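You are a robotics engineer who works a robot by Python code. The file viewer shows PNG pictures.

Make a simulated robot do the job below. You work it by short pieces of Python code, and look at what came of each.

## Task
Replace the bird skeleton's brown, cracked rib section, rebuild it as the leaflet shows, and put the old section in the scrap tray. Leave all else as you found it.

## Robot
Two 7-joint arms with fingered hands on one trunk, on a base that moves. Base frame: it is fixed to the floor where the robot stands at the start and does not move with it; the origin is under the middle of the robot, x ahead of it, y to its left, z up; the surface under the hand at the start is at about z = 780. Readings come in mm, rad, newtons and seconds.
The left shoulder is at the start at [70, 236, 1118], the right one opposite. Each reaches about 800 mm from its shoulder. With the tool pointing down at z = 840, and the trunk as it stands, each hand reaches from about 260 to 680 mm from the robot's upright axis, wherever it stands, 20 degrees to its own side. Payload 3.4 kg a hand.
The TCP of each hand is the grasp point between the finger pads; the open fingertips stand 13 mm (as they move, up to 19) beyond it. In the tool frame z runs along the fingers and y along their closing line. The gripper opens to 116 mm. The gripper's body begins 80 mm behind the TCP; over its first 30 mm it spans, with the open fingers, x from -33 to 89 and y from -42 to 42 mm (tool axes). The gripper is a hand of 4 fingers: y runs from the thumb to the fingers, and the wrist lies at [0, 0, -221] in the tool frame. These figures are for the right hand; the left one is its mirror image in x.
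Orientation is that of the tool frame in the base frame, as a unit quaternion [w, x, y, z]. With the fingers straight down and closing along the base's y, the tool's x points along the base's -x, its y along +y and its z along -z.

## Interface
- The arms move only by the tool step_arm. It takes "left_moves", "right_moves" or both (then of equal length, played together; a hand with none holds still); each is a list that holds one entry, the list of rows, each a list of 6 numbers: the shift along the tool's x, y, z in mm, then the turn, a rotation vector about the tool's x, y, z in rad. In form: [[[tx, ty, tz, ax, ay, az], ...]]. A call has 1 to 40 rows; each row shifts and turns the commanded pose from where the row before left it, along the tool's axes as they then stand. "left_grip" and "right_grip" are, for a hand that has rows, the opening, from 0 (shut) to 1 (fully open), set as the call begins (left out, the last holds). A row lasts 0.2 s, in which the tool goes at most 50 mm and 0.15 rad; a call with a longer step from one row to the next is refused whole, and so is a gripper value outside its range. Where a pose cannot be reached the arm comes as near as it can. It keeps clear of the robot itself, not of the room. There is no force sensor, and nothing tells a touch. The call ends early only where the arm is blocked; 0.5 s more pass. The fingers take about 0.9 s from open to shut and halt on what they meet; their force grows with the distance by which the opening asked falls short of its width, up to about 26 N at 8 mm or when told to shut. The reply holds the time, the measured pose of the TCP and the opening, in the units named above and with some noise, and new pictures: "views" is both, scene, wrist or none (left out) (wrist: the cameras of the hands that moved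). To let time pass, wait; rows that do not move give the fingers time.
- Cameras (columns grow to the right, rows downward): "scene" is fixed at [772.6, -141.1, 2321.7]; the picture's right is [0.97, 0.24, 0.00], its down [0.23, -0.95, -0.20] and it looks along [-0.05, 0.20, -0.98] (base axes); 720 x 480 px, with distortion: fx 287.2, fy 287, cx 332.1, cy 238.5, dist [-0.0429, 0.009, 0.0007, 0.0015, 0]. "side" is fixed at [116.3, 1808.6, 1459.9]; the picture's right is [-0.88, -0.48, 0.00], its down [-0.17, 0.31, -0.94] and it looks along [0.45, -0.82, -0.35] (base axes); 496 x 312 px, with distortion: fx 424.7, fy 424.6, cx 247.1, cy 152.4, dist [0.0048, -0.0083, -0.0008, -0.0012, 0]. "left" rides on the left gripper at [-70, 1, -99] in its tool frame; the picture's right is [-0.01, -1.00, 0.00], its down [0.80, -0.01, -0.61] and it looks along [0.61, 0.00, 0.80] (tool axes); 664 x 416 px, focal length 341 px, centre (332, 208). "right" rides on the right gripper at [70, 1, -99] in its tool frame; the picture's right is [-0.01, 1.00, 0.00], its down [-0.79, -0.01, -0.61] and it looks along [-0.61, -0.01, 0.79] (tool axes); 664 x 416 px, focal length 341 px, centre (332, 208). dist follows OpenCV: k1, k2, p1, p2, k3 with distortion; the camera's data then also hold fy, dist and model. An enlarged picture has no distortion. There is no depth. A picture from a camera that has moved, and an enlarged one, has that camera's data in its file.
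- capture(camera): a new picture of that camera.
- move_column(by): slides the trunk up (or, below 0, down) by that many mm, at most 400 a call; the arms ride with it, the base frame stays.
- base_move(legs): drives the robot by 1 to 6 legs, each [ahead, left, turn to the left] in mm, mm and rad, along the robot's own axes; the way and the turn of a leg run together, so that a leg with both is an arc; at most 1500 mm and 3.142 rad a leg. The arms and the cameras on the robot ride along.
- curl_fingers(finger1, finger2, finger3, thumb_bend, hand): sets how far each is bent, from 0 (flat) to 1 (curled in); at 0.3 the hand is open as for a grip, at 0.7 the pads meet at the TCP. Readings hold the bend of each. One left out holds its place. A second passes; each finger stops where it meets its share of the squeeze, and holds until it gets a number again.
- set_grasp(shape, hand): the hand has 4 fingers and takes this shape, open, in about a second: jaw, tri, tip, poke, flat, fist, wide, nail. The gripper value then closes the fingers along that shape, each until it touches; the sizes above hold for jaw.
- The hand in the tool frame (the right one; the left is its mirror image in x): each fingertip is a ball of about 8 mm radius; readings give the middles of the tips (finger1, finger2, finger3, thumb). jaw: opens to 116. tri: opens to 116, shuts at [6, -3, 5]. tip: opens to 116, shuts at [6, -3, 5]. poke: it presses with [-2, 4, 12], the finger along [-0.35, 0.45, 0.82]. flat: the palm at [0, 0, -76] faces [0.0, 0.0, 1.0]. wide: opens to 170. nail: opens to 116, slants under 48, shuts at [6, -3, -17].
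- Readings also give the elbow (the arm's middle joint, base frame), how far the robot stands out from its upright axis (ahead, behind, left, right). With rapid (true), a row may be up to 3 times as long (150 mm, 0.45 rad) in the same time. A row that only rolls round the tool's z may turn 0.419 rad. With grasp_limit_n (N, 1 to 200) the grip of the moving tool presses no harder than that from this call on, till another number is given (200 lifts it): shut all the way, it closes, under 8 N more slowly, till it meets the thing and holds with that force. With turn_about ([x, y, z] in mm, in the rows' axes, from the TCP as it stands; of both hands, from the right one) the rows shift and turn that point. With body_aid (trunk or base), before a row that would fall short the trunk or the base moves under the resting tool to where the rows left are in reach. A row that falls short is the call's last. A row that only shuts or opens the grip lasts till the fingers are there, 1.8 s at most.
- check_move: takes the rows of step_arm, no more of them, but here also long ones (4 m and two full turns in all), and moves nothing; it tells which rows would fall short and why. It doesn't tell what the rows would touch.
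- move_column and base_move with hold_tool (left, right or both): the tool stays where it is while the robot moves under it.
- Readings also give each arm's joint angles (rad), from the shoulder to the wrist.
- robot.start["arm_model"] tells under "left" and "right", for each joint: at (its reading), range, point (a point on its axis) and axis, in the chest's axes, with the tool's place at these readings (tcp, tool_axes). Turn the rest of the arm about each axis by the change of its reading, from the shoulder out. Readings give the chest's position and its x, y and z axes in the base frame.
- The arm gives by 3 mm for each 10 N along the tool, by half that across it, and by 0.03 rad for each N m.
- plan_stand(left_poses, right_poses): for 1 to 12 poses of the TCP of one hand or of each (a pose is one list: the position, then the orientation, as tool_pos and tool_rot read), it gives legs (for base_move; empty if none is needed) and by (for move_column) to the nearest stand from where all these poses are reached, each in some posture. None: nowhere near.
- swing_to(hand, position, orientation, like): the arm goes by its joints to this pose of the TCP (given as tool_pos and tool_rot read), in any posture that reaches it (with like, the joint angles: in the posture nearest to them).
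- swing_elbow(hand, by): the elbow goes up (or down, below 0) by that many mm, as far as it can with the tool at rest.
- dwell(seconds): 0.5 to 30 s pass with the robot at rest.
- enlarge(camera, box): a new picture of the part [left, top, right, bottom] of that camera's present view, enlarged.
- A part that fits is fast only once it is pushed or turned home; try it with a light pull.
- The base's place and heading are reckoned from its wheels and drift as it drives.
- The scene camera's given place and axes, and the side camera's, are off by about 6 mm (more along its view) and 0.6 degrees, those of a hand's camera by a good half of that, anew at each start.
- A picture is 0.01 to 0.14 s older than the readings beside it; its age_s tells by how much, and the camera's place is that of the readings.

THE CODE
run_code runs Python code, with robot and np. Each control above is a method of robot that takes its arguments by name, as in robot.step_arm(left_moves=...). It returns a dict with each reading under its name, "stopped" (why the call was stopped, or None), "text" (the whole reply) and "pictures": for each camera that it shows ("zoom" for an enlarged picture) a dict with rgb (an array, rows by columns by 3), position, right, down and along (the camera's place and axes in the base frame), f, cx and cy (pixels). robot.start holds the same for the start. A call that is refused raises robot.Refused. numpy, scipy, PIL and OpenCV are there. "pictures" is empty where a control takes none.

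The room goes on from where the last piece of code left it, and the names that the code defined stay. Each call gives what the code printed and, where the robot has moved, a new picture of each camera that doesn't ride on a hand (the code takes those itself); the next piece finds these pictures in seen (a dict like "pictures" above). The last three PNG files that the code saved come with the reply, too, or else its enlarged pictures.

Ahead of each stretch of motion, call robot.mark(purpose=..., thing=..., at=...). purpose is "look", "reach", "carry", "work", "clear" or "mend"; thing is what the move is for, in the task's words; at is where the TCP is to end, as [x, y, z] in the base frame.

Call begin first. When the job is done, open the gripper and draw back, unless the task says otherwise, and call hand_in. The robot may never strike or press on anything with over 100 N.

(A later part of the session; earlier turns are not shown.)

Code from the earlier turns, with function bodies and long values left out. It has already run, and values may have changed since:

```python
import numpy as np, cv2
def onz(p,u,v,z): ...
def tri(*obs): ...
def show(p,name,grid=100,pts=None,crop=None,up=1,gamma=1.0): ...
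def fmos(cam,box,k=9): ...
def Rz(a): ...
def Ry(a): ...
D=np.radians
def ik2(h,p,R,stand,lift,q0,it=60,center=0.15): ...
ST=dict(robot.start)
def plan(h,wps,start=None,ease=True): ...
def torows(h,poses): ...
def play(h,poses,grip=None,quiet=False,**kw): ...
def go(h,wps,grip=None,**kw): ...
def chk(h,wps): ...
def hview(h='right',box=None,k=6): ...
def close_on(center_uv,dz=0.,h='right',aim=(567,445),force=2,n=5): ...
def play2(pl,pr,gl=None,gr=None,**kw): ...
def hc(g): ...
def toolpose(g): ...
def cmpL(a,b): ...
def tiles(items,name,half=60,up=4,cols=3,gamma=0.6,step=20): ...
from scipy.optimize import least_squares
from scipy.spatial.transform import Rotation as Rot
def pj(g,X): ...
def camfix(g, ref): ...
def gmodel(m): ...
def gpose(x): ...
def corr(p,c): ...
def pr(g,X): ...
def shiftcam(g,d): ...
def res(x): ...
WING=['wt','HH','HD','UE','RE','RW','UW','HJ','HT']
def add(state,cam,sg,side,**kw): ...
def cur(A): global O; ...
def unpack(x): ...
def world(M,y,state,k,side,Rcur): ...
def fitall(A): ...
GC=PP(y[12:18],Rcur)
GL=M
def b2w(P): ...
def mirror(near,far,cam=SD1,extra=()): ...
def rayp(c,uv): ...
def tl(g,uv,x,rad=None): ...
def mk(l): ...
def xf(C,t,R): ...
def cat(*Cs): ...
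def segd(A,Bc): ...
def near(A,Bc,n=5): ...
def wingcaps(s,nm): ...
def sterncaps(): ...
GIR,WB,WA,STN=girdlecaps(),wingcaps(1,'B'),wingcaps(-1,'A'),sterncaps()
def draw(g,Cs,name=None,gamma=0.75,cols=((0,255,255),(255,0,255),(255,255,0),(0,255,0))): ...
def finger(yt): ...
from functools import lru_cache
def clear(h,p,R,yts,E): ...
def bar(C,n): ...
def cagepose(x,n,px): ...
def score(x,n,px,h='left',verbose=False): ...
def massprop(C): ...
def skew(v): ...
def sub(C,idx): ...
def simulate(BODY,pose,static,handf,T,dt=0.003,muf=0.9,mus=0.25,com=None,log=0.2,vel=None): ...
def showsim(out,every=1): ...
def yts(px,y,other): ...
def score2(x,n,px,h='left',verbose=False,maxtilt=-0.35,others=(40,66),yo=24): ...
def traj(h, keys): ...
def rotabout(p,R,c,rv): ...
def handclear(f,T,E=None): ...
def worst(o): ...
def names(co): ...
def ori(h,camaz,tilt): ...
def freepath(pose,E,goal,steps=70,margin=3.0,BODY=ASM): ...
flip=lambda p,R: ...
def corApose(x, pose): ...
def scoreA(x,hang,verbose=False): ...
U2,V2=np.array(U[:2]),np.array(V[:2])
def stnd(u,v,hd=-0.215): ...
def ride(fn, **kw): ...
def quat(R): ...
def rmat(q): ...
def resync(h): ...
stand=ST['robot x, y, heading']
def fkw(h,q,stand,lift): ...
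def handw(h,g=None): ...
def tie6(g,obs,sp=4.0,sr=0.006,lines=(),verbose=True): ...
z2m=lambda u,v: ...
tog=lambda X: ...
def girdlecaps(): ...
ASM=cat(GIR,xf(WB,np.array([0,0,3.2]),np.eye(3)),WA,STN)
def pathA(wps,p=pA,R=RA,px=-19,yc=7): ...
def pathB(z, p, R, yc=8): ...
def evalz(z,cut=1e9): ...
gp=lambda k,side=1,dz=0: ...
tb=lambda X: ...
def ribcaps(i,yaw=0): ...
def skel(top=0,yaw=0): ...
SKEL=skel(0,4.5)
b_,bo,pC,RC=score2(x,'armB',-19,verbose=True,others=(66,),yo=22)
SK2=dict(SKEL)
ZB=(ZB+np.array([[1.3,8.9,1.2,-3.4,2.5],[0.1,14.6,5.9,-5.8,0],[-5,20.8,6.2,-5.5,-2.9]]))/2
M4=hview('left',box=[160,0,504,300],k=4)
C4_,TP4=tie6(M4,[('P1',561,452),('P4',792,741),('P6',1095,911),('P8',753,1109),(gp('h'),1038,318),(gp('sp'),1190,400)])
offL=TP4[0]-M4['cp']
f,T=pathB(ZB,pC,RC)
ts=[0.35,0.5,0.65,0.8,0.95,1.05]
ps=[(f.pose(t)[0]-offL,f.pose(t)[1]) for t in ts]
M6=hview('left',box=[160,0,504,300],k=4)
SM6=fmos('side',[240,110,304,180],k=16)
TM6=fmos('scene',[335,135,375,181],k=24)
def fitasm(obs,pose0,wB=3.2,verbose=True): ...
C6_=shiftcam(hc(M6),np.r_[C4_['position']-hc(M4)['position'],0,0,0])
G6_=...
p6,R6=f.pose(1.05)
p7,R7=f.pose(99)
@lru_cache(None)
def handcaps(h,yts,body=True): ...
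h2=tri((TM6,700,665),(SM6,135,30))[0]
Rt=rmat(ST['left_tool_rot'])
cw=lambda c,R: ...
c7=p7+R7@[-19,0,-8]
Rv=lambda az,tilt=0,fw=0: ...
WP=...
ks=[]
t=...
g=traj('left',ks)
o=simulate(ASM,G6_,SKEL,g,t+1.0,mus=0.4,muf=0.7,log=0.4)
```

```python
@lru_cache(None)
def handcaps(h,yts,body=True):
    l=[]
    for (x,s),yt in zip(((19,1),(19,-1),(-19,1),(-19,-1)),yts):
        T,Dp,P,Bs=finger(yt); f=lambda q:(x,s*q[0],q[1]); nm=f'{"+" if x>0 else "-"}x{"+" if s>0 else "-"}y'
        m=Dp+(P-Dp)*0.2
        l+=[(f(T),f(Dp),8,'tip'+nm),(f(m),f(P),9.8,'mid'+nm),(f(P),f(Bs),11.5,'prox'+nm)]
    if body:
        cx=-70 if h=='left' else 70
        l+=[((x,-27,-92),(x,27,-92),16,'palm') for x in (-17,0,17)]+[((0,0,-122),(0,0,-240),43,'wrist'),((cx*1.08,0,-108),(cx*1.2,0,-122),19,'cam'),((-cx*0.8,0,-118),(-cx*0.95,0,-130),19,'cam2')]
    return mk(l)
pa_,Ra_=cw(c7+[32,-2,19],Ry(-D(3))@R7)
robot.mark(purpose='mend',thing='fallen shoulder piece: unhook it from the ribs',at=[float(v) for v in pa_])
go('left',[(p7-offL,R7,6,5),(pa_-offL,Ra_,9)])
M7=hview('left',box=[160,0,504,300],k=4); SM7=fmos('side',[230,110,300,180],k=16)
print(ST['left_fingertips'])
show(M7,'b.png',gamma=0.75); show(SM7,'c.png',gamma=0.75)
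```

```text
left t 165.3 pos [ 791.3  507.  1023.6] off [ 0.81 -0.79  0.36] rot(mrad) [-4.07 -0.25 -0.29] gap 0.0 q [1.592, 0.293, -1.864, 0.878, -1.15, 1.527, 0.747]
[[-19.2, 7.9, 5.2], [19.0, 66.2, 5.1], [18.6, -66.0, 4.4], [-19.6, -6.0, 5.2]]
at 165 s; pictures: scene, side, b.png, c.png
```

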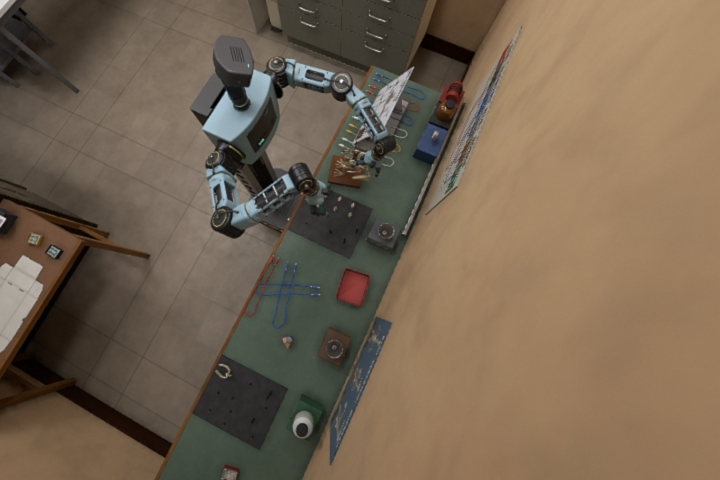

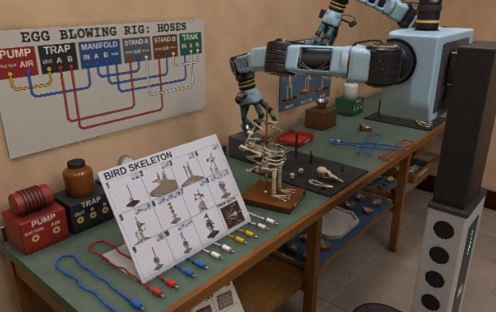

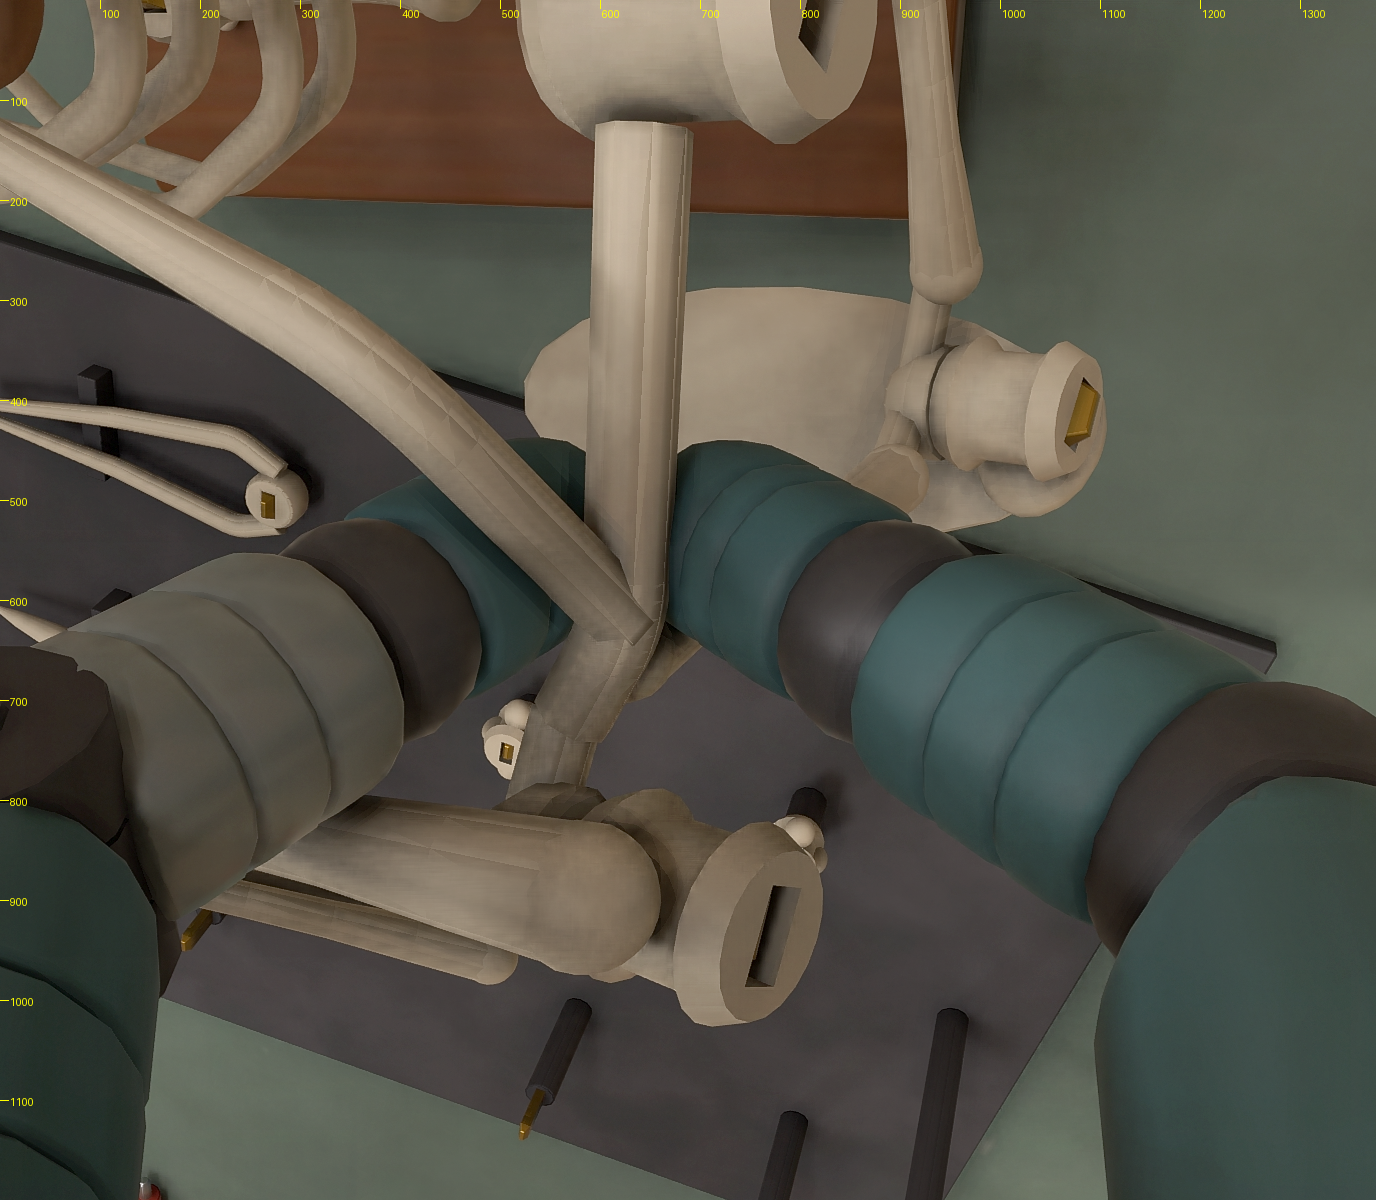

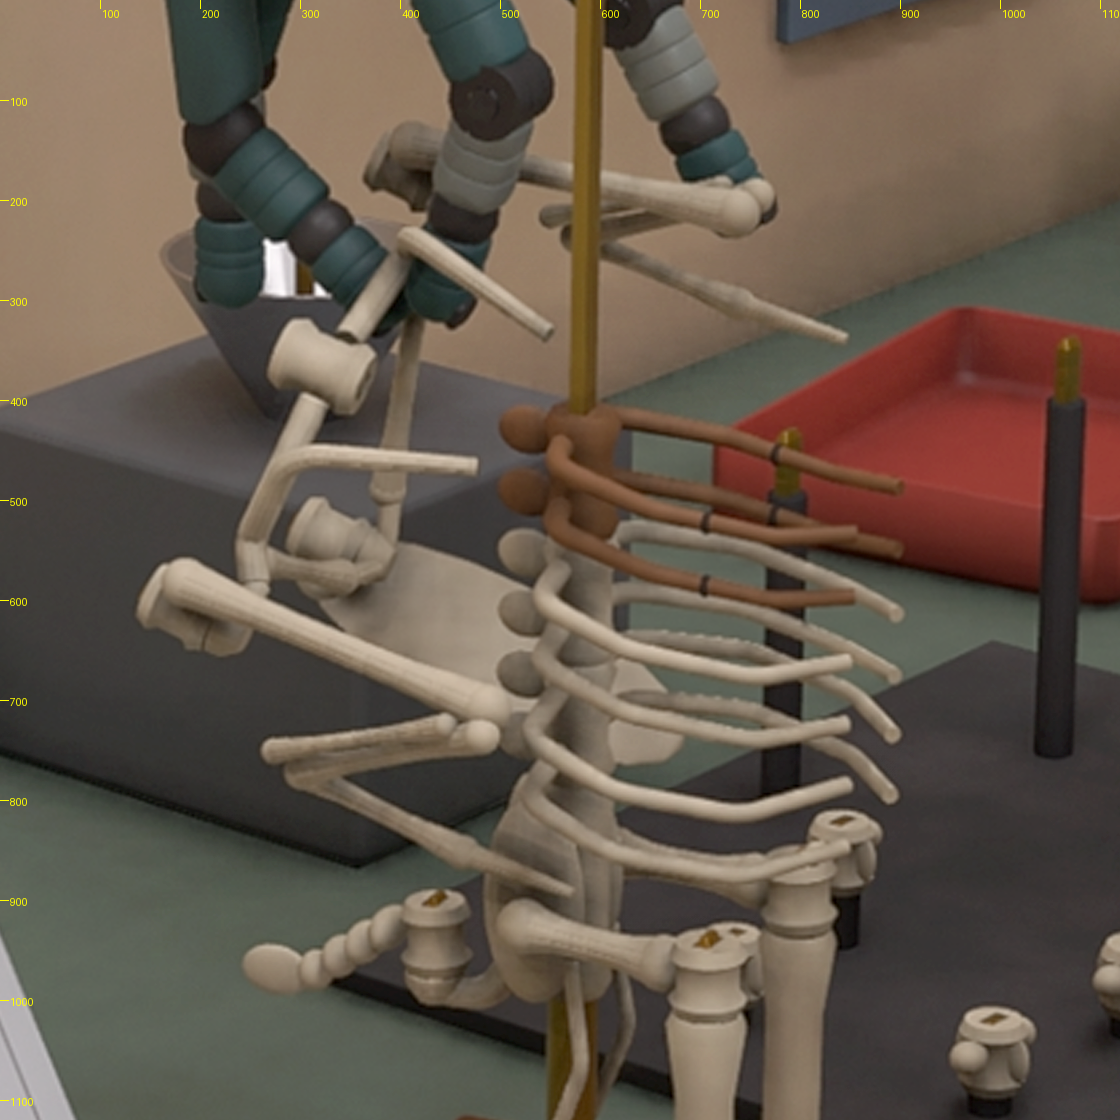

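```python
C7_=shiftcam(hc(M7),np.r_[C4_['position']-hc(M4)['position'],0,0,0])
G7_=fitasm([(C7_,'sp',1,(1092,412)),(C7_,'wt',1,(773,936)),(C7_,'ck',-1,(947,268)),(SM7,'h',1,(288,347)),(SM7,'st',-1,(472,466)),(SM7,'sk',-1,(292,458)),(SM7,'st',1,(548,332)),(SM7,'sk',1,(408,238)),(SM7,'HH',-1,(182,583)),(SM7,'UE',-1,(480,738)),(SM7,'HT',-1,(570,890)),(SM7,'HT',1,(845,338)),(SM7,'TIP',1,(680,735))],G6_)
print(near(xf(ASM,*G7_),SKEL,3))
WP=[(pa_,Ra_,0),(*cw(c7+[58,-3,40],Rv(90,-5,-12)),.7),(*cw(c7+[60,-5,140],Rv(85,0,3)),.9),(*cw([795,540,1275],Rv(60,5,8)),1.0),(*cw([715,620,1285],Rv(-15,15,0)),1.3),(*cw([625,715,1265],Rv(-90,20,0)),1.3)]
ks=[];t=0
for p,R,dt in WP: t+=dt; ks.append((t,p,R,yts(-19,7,66)))
g=traj('left',ks)
for mu in (0.7,0.2):
  o=simulate(ASM,G7_,SKEL,g,t+1.0,mus=0.4,muf=mu,log=0.5)
  for tt,p,R,fc in o: print(tt,p.round(0),R[2].round(2),near(xf(ASM,p,R),SKEL,1),' '.join(f'{a}/{b}:{v}' for (a,b),v in fc.items()))
wps=[(p-offL,R,v,25) for (p,R,dt),v in zip(WP[1:],(14,26,28,22,22))]
chk('left',wps); ps=plan('left',wps); print([round(float(np.linalg.norm(Rot.from_matrix(b[1]@a[1].T).as_rotvec())),2) for a,b in zip(ps,ps[1:])])
```

```text
fit [ 800.7  563.4 1011.9] up [0.71 0.62 0.34] res [-0.4  0.9 -0.  -0.7  0.8 -0.5 -2.8  0.5  0.3  0.2  0.8 -1.4 -1.   0.7  2.1  0.6 -0.6 -0.5  0.7 -1.6  1.2 -1.8  0.3 -0.7  1.6 -1.6]
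[('fingA', 'pelvis', 1.9), ('fingA', 'spine', 4.7), ('handA', 'pelvis', 5.7)]
0.0 [ 801.  563. 1012.] [0.71 0.62 0.34] [('fingA', 'pelvis', 2.0)] armB/tip-x-y:0.02
0.5 [ 821.  563. 1031.] [0.74 0.61 0.29] [('fingA', 'rib5+0', 5.9)] armB/tip-x+y:4.81 armB/tip-x-y:14.83 corB/tip-x-y:5.15 scapB/tip-x+y:10.01 humB/mid-x+y:2.39 fingA/rib5+0:0.36 fingA/rib5+1:0.1
1.0 [ 832.  562. 1073.] [0.69 0.6  0.41] [('fingA', 'sp3', 19.1)] armB/tip-x-y:1.1 corB/tip-x-y:0.26 scapB/tip-x+y:0.56 humB/mid-x+y:0.34 ulnaB/tip+x+y:0.1
1.5 [ 836.  560. 1132.] [0.64 0.53 0.56] [('fingA', 'sp0', 42.7)] armB/tip-x-y:0.49 humB/mid-x+y:0.33 ulnaB/tip+x+y:0.17
2.0 [ 833.  562. 1196.] [0.64 0.47 0.61] [('fingB', 'rod', 65.6)] armB/tip-x-y:0.66 scapB/tip-x+y:0.3 humB/mid-x+y:0.34 ulnaB/tip+x+y:0.18
2.5 [ 826.  562. 1261.] [0.67 0.4  0.62] [('keel3', 'rod', 54.9)] armB/tip-x-y:0.74 scapB/tip-x+y:0.45 humB/mid-x+y:0.36 ulnaB/tip+x+y:0.19
3.01 [ 808.  573. 1277.] [0.74 0.37 0.57] [('plate', 'rod', 37.4)] armB/tip-x-y:0.79 scapB/tip-x+y:0.64 humB/mid-x+y:0.4 ulnaB/tip+x+y:0.2
3.51 [ 774.  585. 1281.] [0.8  0.36 0.48] [('keel2', 'rod', 37.2)] armB/tip-x+y:0.08 armB/tip-x-y:0.85 scapB/tip-x+y:0.69 humB/mid-x+y:0.42 ulnaB/tip+x+y:0.22
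4.01 [ 728.  602. 1282.] [0.83 0.36 0.43] [('keel2', 'rod', 66.9)] armB/tip-x+y:0.33 armB/tip-x-y:0.83 scapB/tip-x+y:0.45 humB/mid-x+y:0.41 ulnaB/tip+x+y:0.19 ulnaB/mid+x+y:0.04
4.51 [ 678.  630. 1276.] [0.83 0.33 0.46] [('handA', 'rod', 68.8)] armB/tip-x-y:0.97 scapB/tip-x+y:0.73 humB/mid-x+y:0.47 ulnaB/tip+x+y:0.39 handB/tip+x+y:0.15
5.01 [ 626.  672. 1269.] [0.83 0.3  0.46] [('fingA', 'rod', 61.2)] armB/tip-x-y:0.91 scapB/tip-x+y:0.69 humB/mid-x+y:0.43 ulnaB/tip+x+y:0.34 handB/tip+x+y:0.13
5.51 [ 607.  690. 1267.] [0.84 0.29 0.46] [('fingA', 'rod', 79.3)] armB/tip-x-y:0.82 scapB/tip-x+y:0.48 humB/mid-x+y:0.41 ulnaB/tip+x+y:0.38 handB/tip+x+y:0.05
6.01 [ 607.  690. 1267.] [0.84 0.29 0.46] [('fingA', 'rod', 79.3)] armB/tip-x-y:0.7 scapB/tip-x+y:0.22 humB/mid-x+y:0.37 ulnaB/tip+x+y:0.44
0.0 [ 801.  563. 1012.] [0.71 0.62 0.34] [('fingA', 'pelvis', 2.0)] 
0.5 [ 822.  562. 1032.] [0.69 0.63 0.36] [('fingA', 'sp5', 6.8)] armB/tip-x-y:0.8 corB/tip-x-y:0.13 scapB/tip-x+y:0.59 humB/mid-x+y:0.39 ulnaB/tip+x+y:0.13
1.0 [ 832.  561. 1074.] [0.64 0.6  0.47] [('fingA', 'sp3', 22.8)] armB/tip-x-y:0.64 corB/tip-x-y:0.05 scapB/tip-x+y:0.29 humB/mid-x+y:0.36 ulnaB/tip+x+y:0.15
1.5 [ 836.  560. 1132.] [0.63 0.53 0.57] [('fingA', 'sp0', 44.1)] armB/tip-x-y:0.69 corB/tip-x-y:0.13 scapB/tip-x+y:0.4 humB/mid-x+y:0.37 ulnaB/tip+x+y:0.18
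2.0 [ 832.  563. 1196.] [0.69 0.45 0.56] [('fingB', 'rod', 65.4)] armB/tip-x+y:0.07 armB/tip-x-y:0.68 corB/tip-x-y:0.07 scapB/tip-x+y:0.5 humB/mid-x+y:0.45 ulnaB/tip+x+y:0.23
2.5 [ 826.  564. 1261.] [0.71 0.39 0.58] [('keel3', 'rod', 49.2)] armB/tip-x+y:0.23 armB/tip-x-y:0.7 scapB/tip-x+y:0.32 humB/mid-x+y:0.48 ulnaB/tip+x+y:0.32
3.01 [ 808.  575. 1277.] [0.75 0.36 0.55] [('keel3', 'rod', 38.8)] armB/tip-x+y:0.28 armB/tip-x-y:0.71 scapB/tip-x+y:0.29 humB/mid-x+y:0.49 ulnaB/tip+x+y:0.36
3.51 [ 775.  586. 1281.] [0.8  0.35 0.49] [('keel2', 'rod', 36.9)] armB/tip-x+y:0.25 armB/tip-x-y:0.72 scapB/tip-x+y:0.37 humB/mid-x+y:0.48 ulnaB/tip+x+y:0.35
4.01 [ 730.  602. 1282.] [0.82 0.35 0.44] [('keel2', 'rod', 65.4)] armB/tip-x+y:0.1 armB/tip-x-y:0.73 scapB/tip-x+y:0.47 humB/mid-x+y:0.47 ulnaB/tip+x+y:0.36
4.51 [ 680.  630. 1275.] [0.84 0.32 0.43] [('handA', 'rod', 71.5)] armB/tip-x-y:0.73 scapB/tip-x+y:0.53 humB/mid-x+y:0.46 ulnaB/tip+x+y:0.36
5.01 [ 627.  669. 1268.] [0.85 0.29 0.43] [('fingA', 'rod', 61.5)] armB/tip-x-y:0.75 scapB/tip-x+y:0.52 humB/mid-x+y:0.48 ulnaB/tip+x+y:0.42
5.51 [ 608.  688. 1266.] [0.85 0.29 0.44] [('fingA', 'rod', 76.1)] armB/tip-x-y:0.75 scapB/tip-x+y:0.33 humB/mid-x+y:0.54 ulnaB/tip+x+y:0.57
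6.01 [ 608.  688. 1266.] [0.85 0.29 0.44] [('fingA', 'rod', 76.1)] armB/tip-x-y:0.7 scapB/tip-x+y:0.21 humB/mid-x+y:0.47 ulnaB/tip+x+y:0.54
31 rows
every row is in reach
left fingertips at the last pose, as now bent (base frame): [[635.0, 710.0, 1253.0], [691.0, 745.0, 1240.0], [559.0, 745.0, 1240.0], [619.0, 710.0, 1253.0]]
[0.04, 0.04, 0.07, 0.08, 0.08, 0.08, 0.1, 0.1, 0.1, 0.12, 0.14, 0.14, 0.14, 0.14, 0.14, 0.14, 0.14, 0.14, 0.14, 0.14, 0.14, 0.14, 0.14, 0.14, 0.14, 0.14, 0.14, 0.12, 0.08, 0.03]
at 165 s; pictures: scene, side
```

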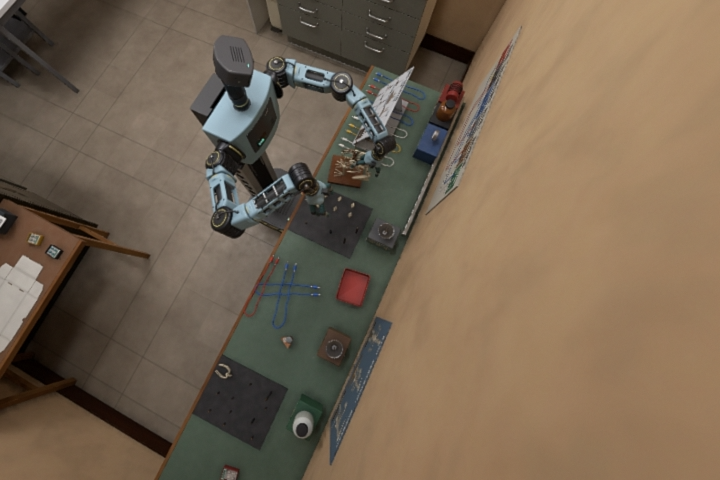

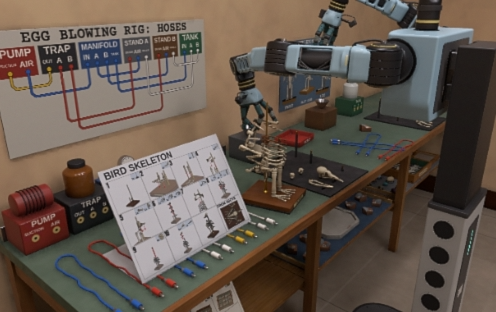

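```python
def axial(p,R,H,fc):
    W=xf(ASM,p,R); d,c1_,c2_=segd(W,H); tot=np.zeros(3)
    for (a,b),v in fc.items():
        if a in WB['n'] and b in H['n']:
            i,j=W['n'].index(a),H['n'].index(b); n=c1_[i,j]-c2_[i,j]; tot+=v*(R.T@n)/np.linalg.norm(n)
    return tot.round(2)
pe,Re=g.pose(99); oe=o[-1]; ce=pe+Re@[-19,0,-8]
for tt,p,R,fc in o[1::2]: print(tt,axial(p,R,g(tt),fc),'gravity',round(-0.125*R[2,2],3))
for tl_,fw in ((20,0),(0,0),(10,-10),(0,-15),(20,-15),(-10,0),(0,10),(35,0)):
    Rt=Rv(-90,tl_,fw); g2=traj('left',[(0,pe,Re,yts(-19,7,66)),(0.9,*cw(ce,Rt),yts(-19,7,66))])
    o2=simulate(ASM,oe[1:3],None,g2,2.5,muf=0.15,log=0.5); tt,p,R,fc=o2[-1]
    so=ik2('left',*cw(ce,Rt),stand,180,np.array([1.5,1.3,-1.3,2.0,-1.0,1.7,-2.2]))
    print(tl_,fw,'up',R[2].round(2),'cage',(R.T@(ce-p)).round(0),'F on wing',axial(p,R,g2(9),fc),'ik',round(float(so[1]),1),round(float(so[2]),2))
```

```text
0.5 [-0.19  0.2  -0.01] gravity -0.045
1.5 [-0.16  0.14  0.02] gravity -0.072
2.5 [-0.19  0.11  0.06] gravity -0.073
3.51 [-0.21  0.06  0.07] gravity -0.062
4.51 [-0.21  0.03  0.07] gravity -0.054
5.51 [-0.21 -0.1   0.15] gravity -0.055
20 0 up [0.85 0.29 0.44] cage [ -6.  30. -11.] F on wing [-0.18 -0.11  0.14] ik 0.0 0.23
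0 0 up [0.68 0.57 0.45] cage [ -7.  33. -10.] F on wing [-0.12  0.04  0.04] ik 13.6 0.02
10 -10 up [0.72 0.38 0.59] cage [ -6.  31. -10.] F on wing [-0.14 -0.04  0.  ] ik 7.7 0.02
0 -15 up [0.57 0.49 0.66] cage [ -7.  34. -10.] F on wing [-0.12 -0.01 -0.02] ik 31.5 0.02
20 -15 up [0.75 0.2  0.63] cage [ -6.  31. -10.] F on wing [-0.17 -0.1   0.04] ik 0.0 0.06
-10 0 up [0.6  0.66 0.46] cage [ -8.  37. -10.] F on wing [-0.1   0.08  0.03] ik 27.6 0.02
0 10 up [0.71 0.6  0.36] cage [ -7.  34. -11.] F on wing [-0.14  0.09  0.02] ik 0.0 0.03
35 0 up [0.91 0.05 0.42] cage [ -6.  30. -11.] F on wing [-0.29 -0.23  0.26] ik 0.0 0.44
at 165 s; pictures: none, as the robot has not moved
```

```python
Rh=lambda az,out,back:Rz(D(az+90))@Rv(-90,out,-back)
CH=np.array([590,770,1235.])
for az in (60,40,20,0):
    so=ik2('left',*cw(CH,Rh(az,10,18)),stand,180,np.array([1.8,0.9,-1.5,2.0,-1.0,1.7,0])); print(az,so[0].round(2),round(float(so[1]),1),round(float(so[2]),2),so[3].round(0))
WP=[(pa_,Ra_,0),(*cw(c7+[64,-3,36],Rh(90,-6,-8)),.7),(*cw(c7+[60,-5,130],Rh(85,0,10)),.9),(*cw([795,550,1280],Rh(72,3,16)),1.1),(*cw([700,665,1285],Rh(55,8,18)),1.1),(*cw(CH,Rh(40,10,18)),1.2)]
ks=[];t=0
for p,R,dt in WP: t+=dt; ks.append((t,p,R,yts(-19,7.5,66)))
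g=traj('left',ks)
for mu in (0.7,0.2):
  o=simulate(ASM,G7_,SKEL,g,t+1.0,mus=0.4,muf=mu,log=0.5)
  for tt,p,R,fc in o: print(tt,p.round(0),R[2].round(2),near(xf(ASM,p,R),SKEL,1),axial(p,R,g(tt),fc),[k for k in fc if k[1] in SKEL['n']])
W=xf(ASM,*o[-1][1:3]); Pn=np.vstack([W['a'],W['b']]); print('u range',(Pn[:,:2]@U2).min(),(Pn[:,:2]@U2).max(),'y',Pn[:,1].min(),'z',Pn[:,2].min())
wps=[(p-offL,R,v,25) for (p,R,dt),v in zip(WP[1:],(12,26,28,26,24))]
chk('left',wps)
```

```text
60 [ 1.1   2.06 -0.52  2.49 -1.19  1.47  0.39] 32.8 0.02 [ 301.  973. 1375.]
40 [ 1.29  2.11 -0.72  2.49 -1.12  1.44 -0.07] 22.5 0.02 [ 280.  974. 1355.]
20 [ 1.34  2.14 -0.82  2.48 -1.03  1.44 -0.52] 0.0 0.03 [ 272.  973. 1348.]
0 [ 1.31  2.13 -0.85  2.39 -0.94  1.47 -0.95] 0.0 0.12 [ 275.  974. 1352.]
0.0 [ 801.  563. 1012.] [0.71 0.62 0.34] [('fingA', 'pelvis', 2.0)] [0. 0. 0.] []
0.5 [ 826.  563. 1028.] [0.72 0.6  0.34] [('fingA', 'sp5', 13.1)] [-0.52  0.81 -0.14] [('fingA', 'rib5+0'), ('fingA', 'rib5+1')]
1.0 [ 836.  561. 1066.] [0.64 0.59 0.49] [('fingA', 'sp4', 29.4)] [-0.15  0.18 -0.01] []
1.5 [ 837.  560. 1123.] [0.59 0.5  0.64] [('humB', 'rod', 51.4)] [-0.12  0.1   0.02] []
2.0 [ 831.  568. 1186.] [0.58 0.46 0.68] [('humB', 'rod', 58.2)] [-0.14  0.12  0.02] []
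2.5 [ 823.  577. 1250.] [0.58 0.43 0.7 ] [('plate', 'rod', 71.7)] [-0.14  0.13  0.02] []
3.01 [ 796.  611. 1278.] [0.58 0.39 0.71] [('keel3', 'rod', 37.4)] [-0.14  0.13  0.02] []
3.51 [ 756.  660. 1281.] [0.61 0.35 0.71] [('keel3', 'rod', 51.4)] [-0.15  0.14  0.03] []
4.01 [ 714.  705. 1275.] [0.62 0.33 0.71] [('keel2', 'rod', 75.2)] [-0.15  0.13  0.03] []
4.51 [ 670.  745. 1254.] [0.63 0.32 0.7 ] [('keel1', 'rod', 107.3)] [-0.17  0.17  0.03] []
5.01 [ 627.  784. 1234.] [0.64 0.31 0.7 ] [('keel2', 'rod', 162.4)] [-0.17  0.16  0.03] []
5.51 [ 627.  784. 1234.] [0.64 0.32 0.7 ] [('keel1', 'rod', 162.4)] [-0.16  0.02  0.13] []
0.0 [ 801.  563. 1012.] [0.71 0.62 0.33] [('fingA', 'pelvis', 2.0)] [0. 0. 0.] []
0.5 [ 826.  562. 1028.] [0.66 0.63 0.4 ] [('fingA', 'pelvis', 12.3)] [-0.18  0.2  -0.01] []
1.0 [ 837.  561. 1067.] [0.62 0.59 0.52] [('fingA', 'sp4', 32.1)] [-0.16  0.16  0.  ] []
1.5 [ 837.  561. 1122.] [0.62 0.5  0.6 ] [('fingA', 'sp0', 47.3)] [-0.16  0.17  0.02] []
2.0 [ 831.  568. 1185.] [0.61 0.46 0.65] [('humB', 'rod', 60.4)] [-0.16  0.11  0.05] []
2.5 [ 823.  578. 1250.] [0.61 0.43 0.67] [('plate', 'rod', 66.7)] [-0.16  0.11  0.06] []
3.01 [ 795.  611. 1277.] [0.61 0.4  0.69] [('keel3', 'rod', 35.2)] [-0.17  0.11  0.07] []
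3.51 [ 756.  660. 1281.] [0.62 0.37 0.69] [('keel3', 'rod', 50.4)] [-0.16  0.08  0.09] []
4.01 [ 714.  704. 1274.] [0.64 0.35 0.69] [('keel2', 'rod', 73.7)] [-0.16  0.07  0.09] []
4.51 [ 670.  744. 1254.] [0.65 0.34 0.68] [('keel1', 'rod', 108.4)] [-0.17  0.07  0.09] []
5.01 [ 626.  782. 1234.] [0.65 0.33 0.68] [('keel1', 'rod', 164.6)] [-0.2   0.06  0.03] []
5.51 [ 626.  782. 1234.] [0.65 0.33 0.68] [('keel2', 'rod', 164.4)] [-0.21 -0.02  0.01] []
u range 337.0356878085901 502.36025847282514 y 708.1124904998287 z 1103.74164746967
25 rows
left hand would fall short: row 25 (row 25: joint 4 at its end (1 is at the shoulder); short by 13.0 mm and 0.017 rad; the last pose is in reach with the trunk moved by -50.0 mm; with body_aid the robot looks for a place from which the rows are in reach)
left fingertips at the last pose, as now bent (base frame): [[588.0, 775.0, 1220.0], [527.0, 790.0, 1196.0], [607.0, 694.0, 1237.0], [598.0, 763.0, 1225.0]]
at 165 s; pictures: scene, side
```

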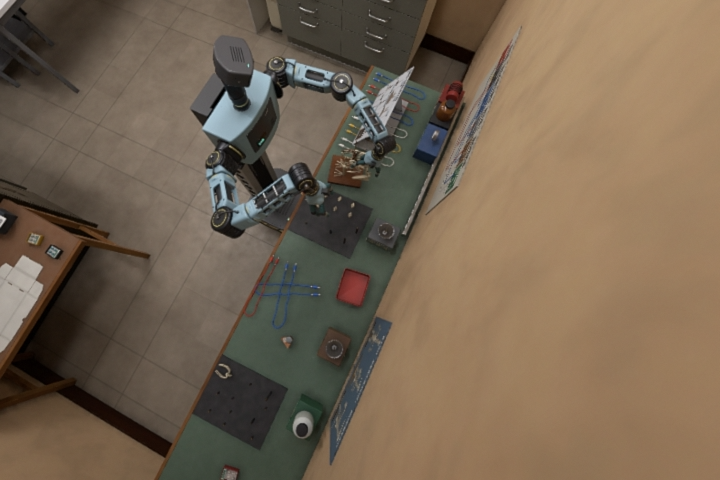

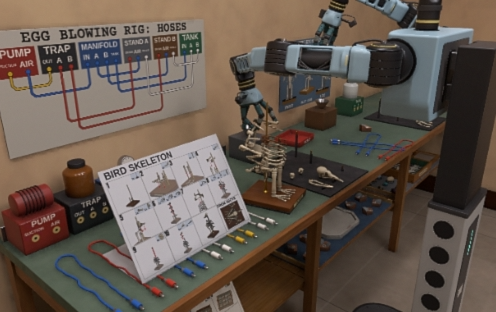

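```python
CH=np.array([665,775,1280.])
WP=[(pa_,Ra_,0),(*cw(c7+[64,-3,34],Rh(90,-6,-8)),.7),(*cw(c7+[60,-5,130],Rh(85,0,10)),.9),(*cw([795,550,1282],Rh(68,3,16)),1.1),(*cw([735,665,1288],Rh(45,6,19)),1.1),(*cw(CH,Rh(25,6,20)),1.2)]
wps=[(p-offL,R,v,20) for (p,R,dt),v in zip(WP[1:],(10,24,28,26,22))]
ps=plan('left',wps); r=robot.check_move(left_moves=[torows('left',ps)]) if False else None
chk('left',wps)
robot.mark(purpose='mend',thing='shoulder piece with wings and breastbone: hold it clear of the skeleton',at=[float(v) for v in wps[-1][0]])
try:
    go('left',wps)
finally:
    M8=hview('left',box=[100,0,564,416],k=2.8); SM8=fmos('side',[170,10,290,120],k=9)
    print(ST['left_fingertips'])
    show(M8,'b.png',gamma=0.75); show(SM8,'c.png',gamma=0.75)
```

```text
25 rows
every row is in reach
left fingertips at the last pose, as now bent (base frame): [[665.0, 779.0, 1264.0], [609.0, 809.0, 1241.0], [661.0, 697.0, 1286.0], [671.0, 765.0, 1270.0]]
left t 171.9 pos [ 650.7  763.2 1270. ] off [ 0.39 -0.05 -0.79] rot(mrad) [-3.86  0.55 -1.92] gap 0.0 q [2.286, 1.649, -1.614, 2.126, -1.208, 1.791, -0.312]
[[-19.5, 7.6, 4.8], [19.0, 66.2, 5.1], [18.6, -66.0, 4.4], [-19.6, -6.0, 5.2]]
at 172 s; pictures: scene, side, b.png, c.png
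```

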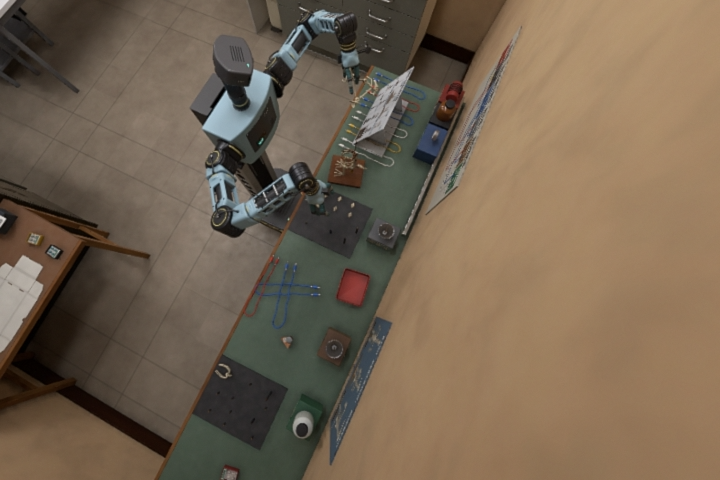

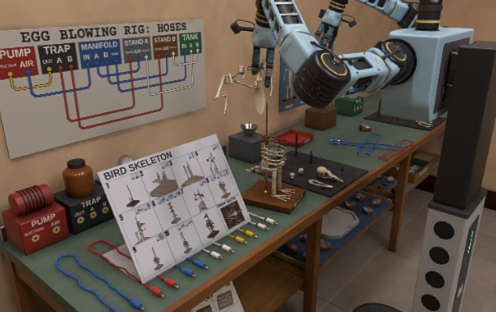

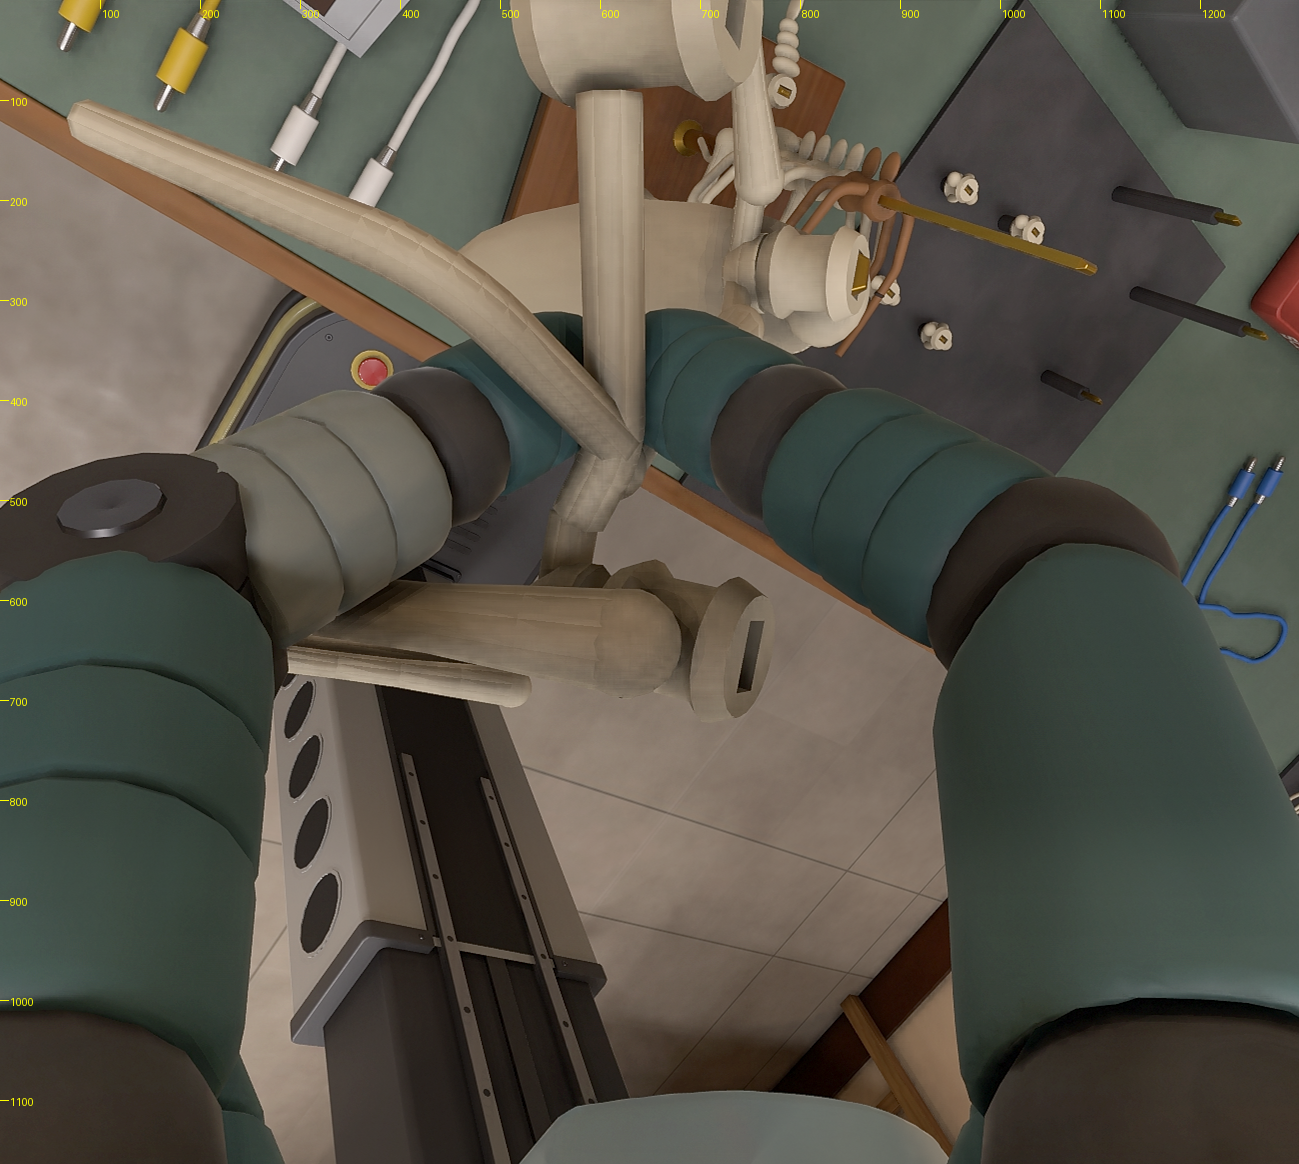

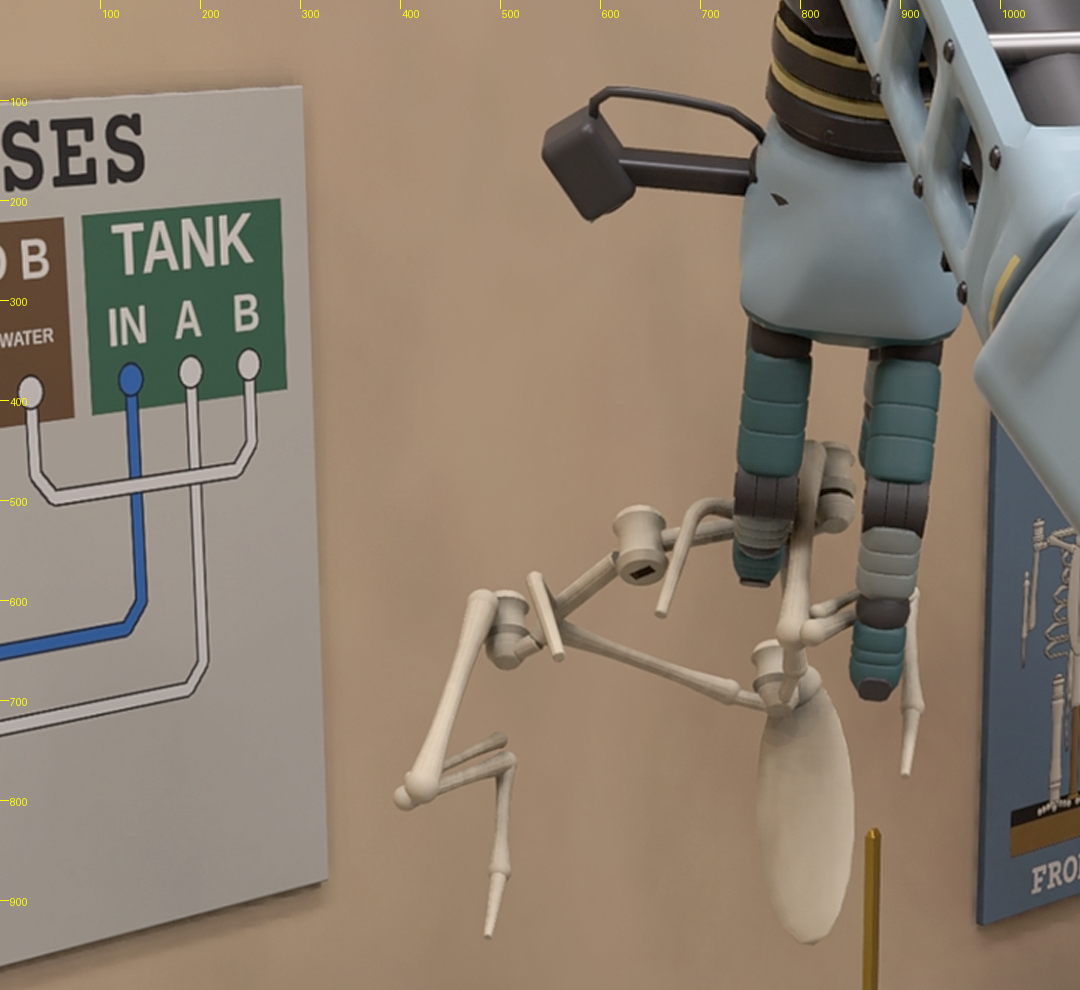

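```python
C8_=shiftcam(hc(M8),np.r_[offL,0,0,0])
G8_=fitasm([(C8_,'sp',1,(866,272)),(C8_,'wt',1,(750,657)),(C8_,'ck',-1,(760,183)),(C8_,'st',1,(80,120)),(SM8,'st',-1,(559,657)),(SM8,'sk',-1,(534,580)),(SM8,'st',1,(661,612)),(SM8,'sk',1,(697,508)),(SM8,'HH',-1,(483,604)),(SM8,'UE',-1,(405,797)),(SM8,'HT',-1,(488,936)),(SM8,'HT',1,(906,775)),(SM8,'TIP',1,(810,943))],(CH+[35,10,0],Rz(D(110))@Ry(-D(40))),wB=2)
print(near(xf(ASM,*G8_),xf(handw('left'),offL,np.eye(3)),6))
TR0=fmos('scene',[285,155,345,225],k=14); SR0=fmos('side',[280,10,400,120],k=8)
draw(TR0,[handw('right')],'a.png'); draw(SR0,[handw('right')],'b.png')
W8=hview('left',box=[270,180,400,270],k=6); show(W8,'c.png',gamma=0.6,grid=50)
```

```text
fit [ 705.2  779.  1272.6] up [0.54 0.42 0.73] res [-0.5  0.3 -3.2 -2.  -0.1 -1.6  0.5 -0.9  1.1 -0.3  0.4 -1.7  0.3  1.  -0.2 -0.9  0.   0.1  1.9 -0.1  2.7 -0.5  1.3 -0.7  0.7 -1.6]
[('armB', 'tip-x-y', -2.5), ('ulnaB', 'tip+x+y', -1.6), ('armB', 'tip-x+y', -1.3), ('scapB', 'tip-x+y', -1.1), ('humB', 'mid-x+y', -0.2), ('scapB', 'tip-x-y', 0.1)]
at 172 s; pictures: a.png, b.png, c.png
```

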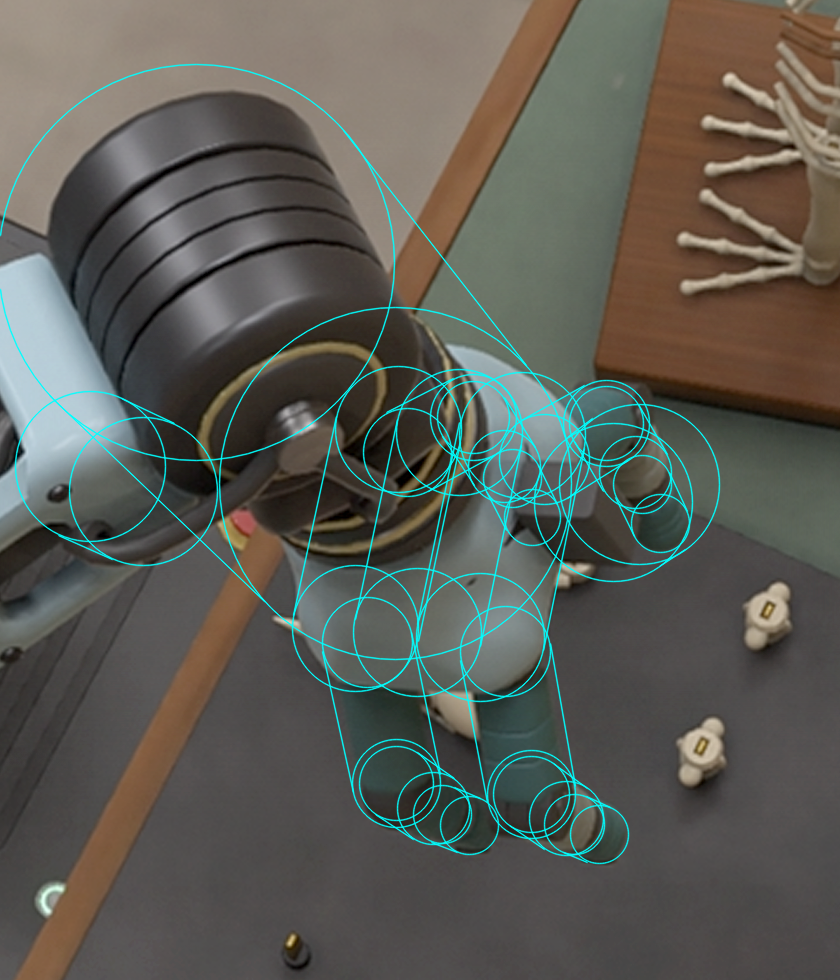

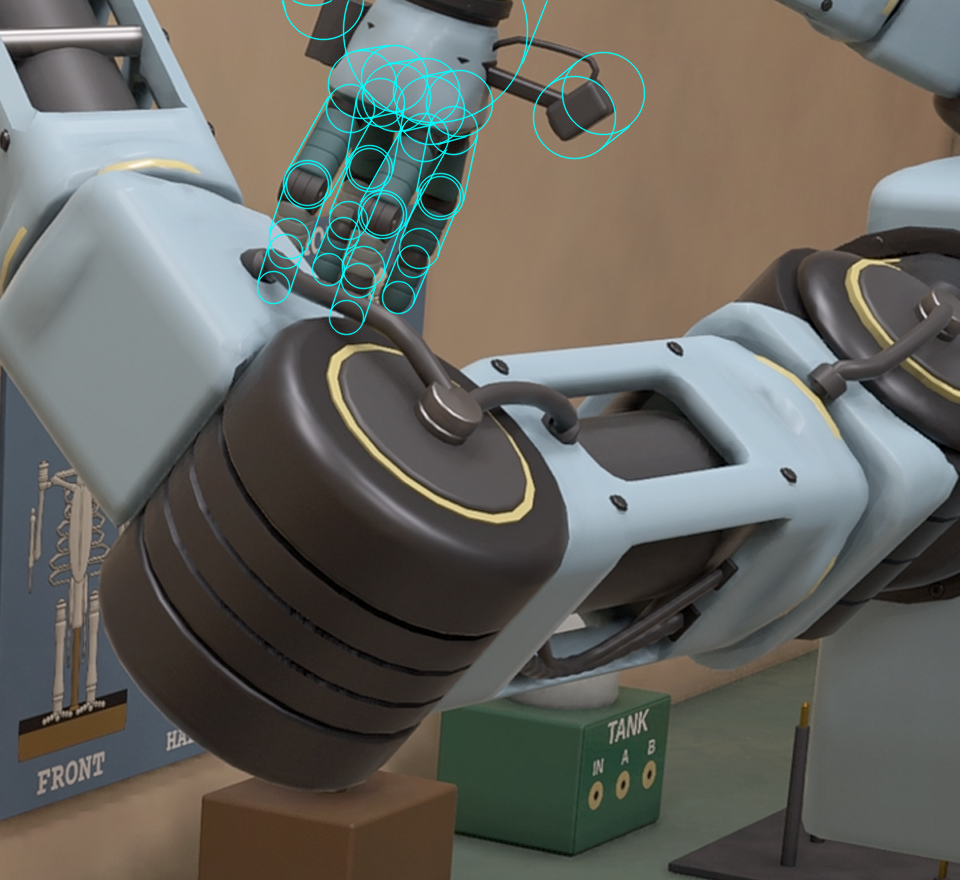

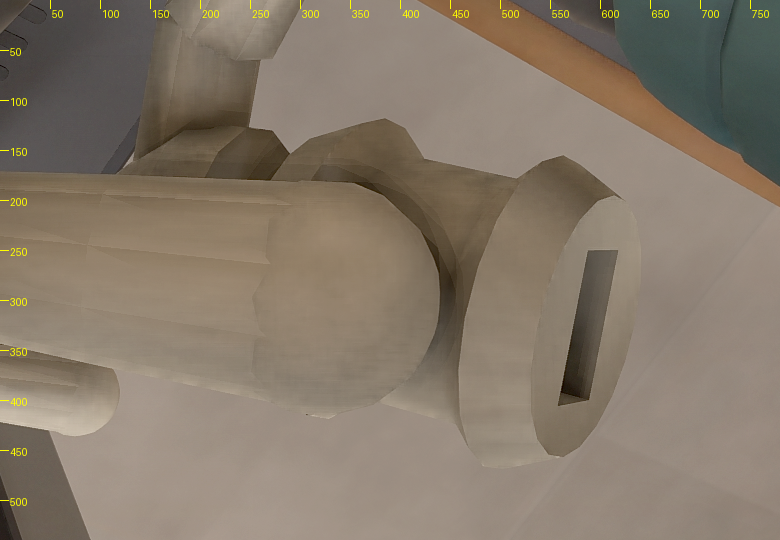

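```python
pr_,Rr_=np.array(ST['right_tool_pos']),rmat(ST['right_tool_rot'])
SR1=fmos('side',[310,0,365,45],k=18); show(SR1,'a.png',gamma=0.7,grid=50)
TR1=fmos('scene',[312,180,337,205],k=30); show(TR1,'b.png',gamma=0.6,grid=50)
def boxcaps(x0,x1,y0,z0,z1):
    P=[(x,y,z) for x in (x0,x1) for y in (-y0,y0) for z in (z0,z1)]
    return mk([(a,b,0.1,'box') for i,a in enumerate(P) for b in P[i+1:] if sum(u!=v for u,v in zip(a,b))==1])
draw(SR1,[xf(boxcaps(-28,-45,10,-90,-124),pr_+offL,Rr_),xf(handcaps('right',(45,)*4,False),pr_+offL,Rr_)],'c.png',gamma=0.7)
```

```text
at 172 s; pictures: a.png, b.png, c.png
```

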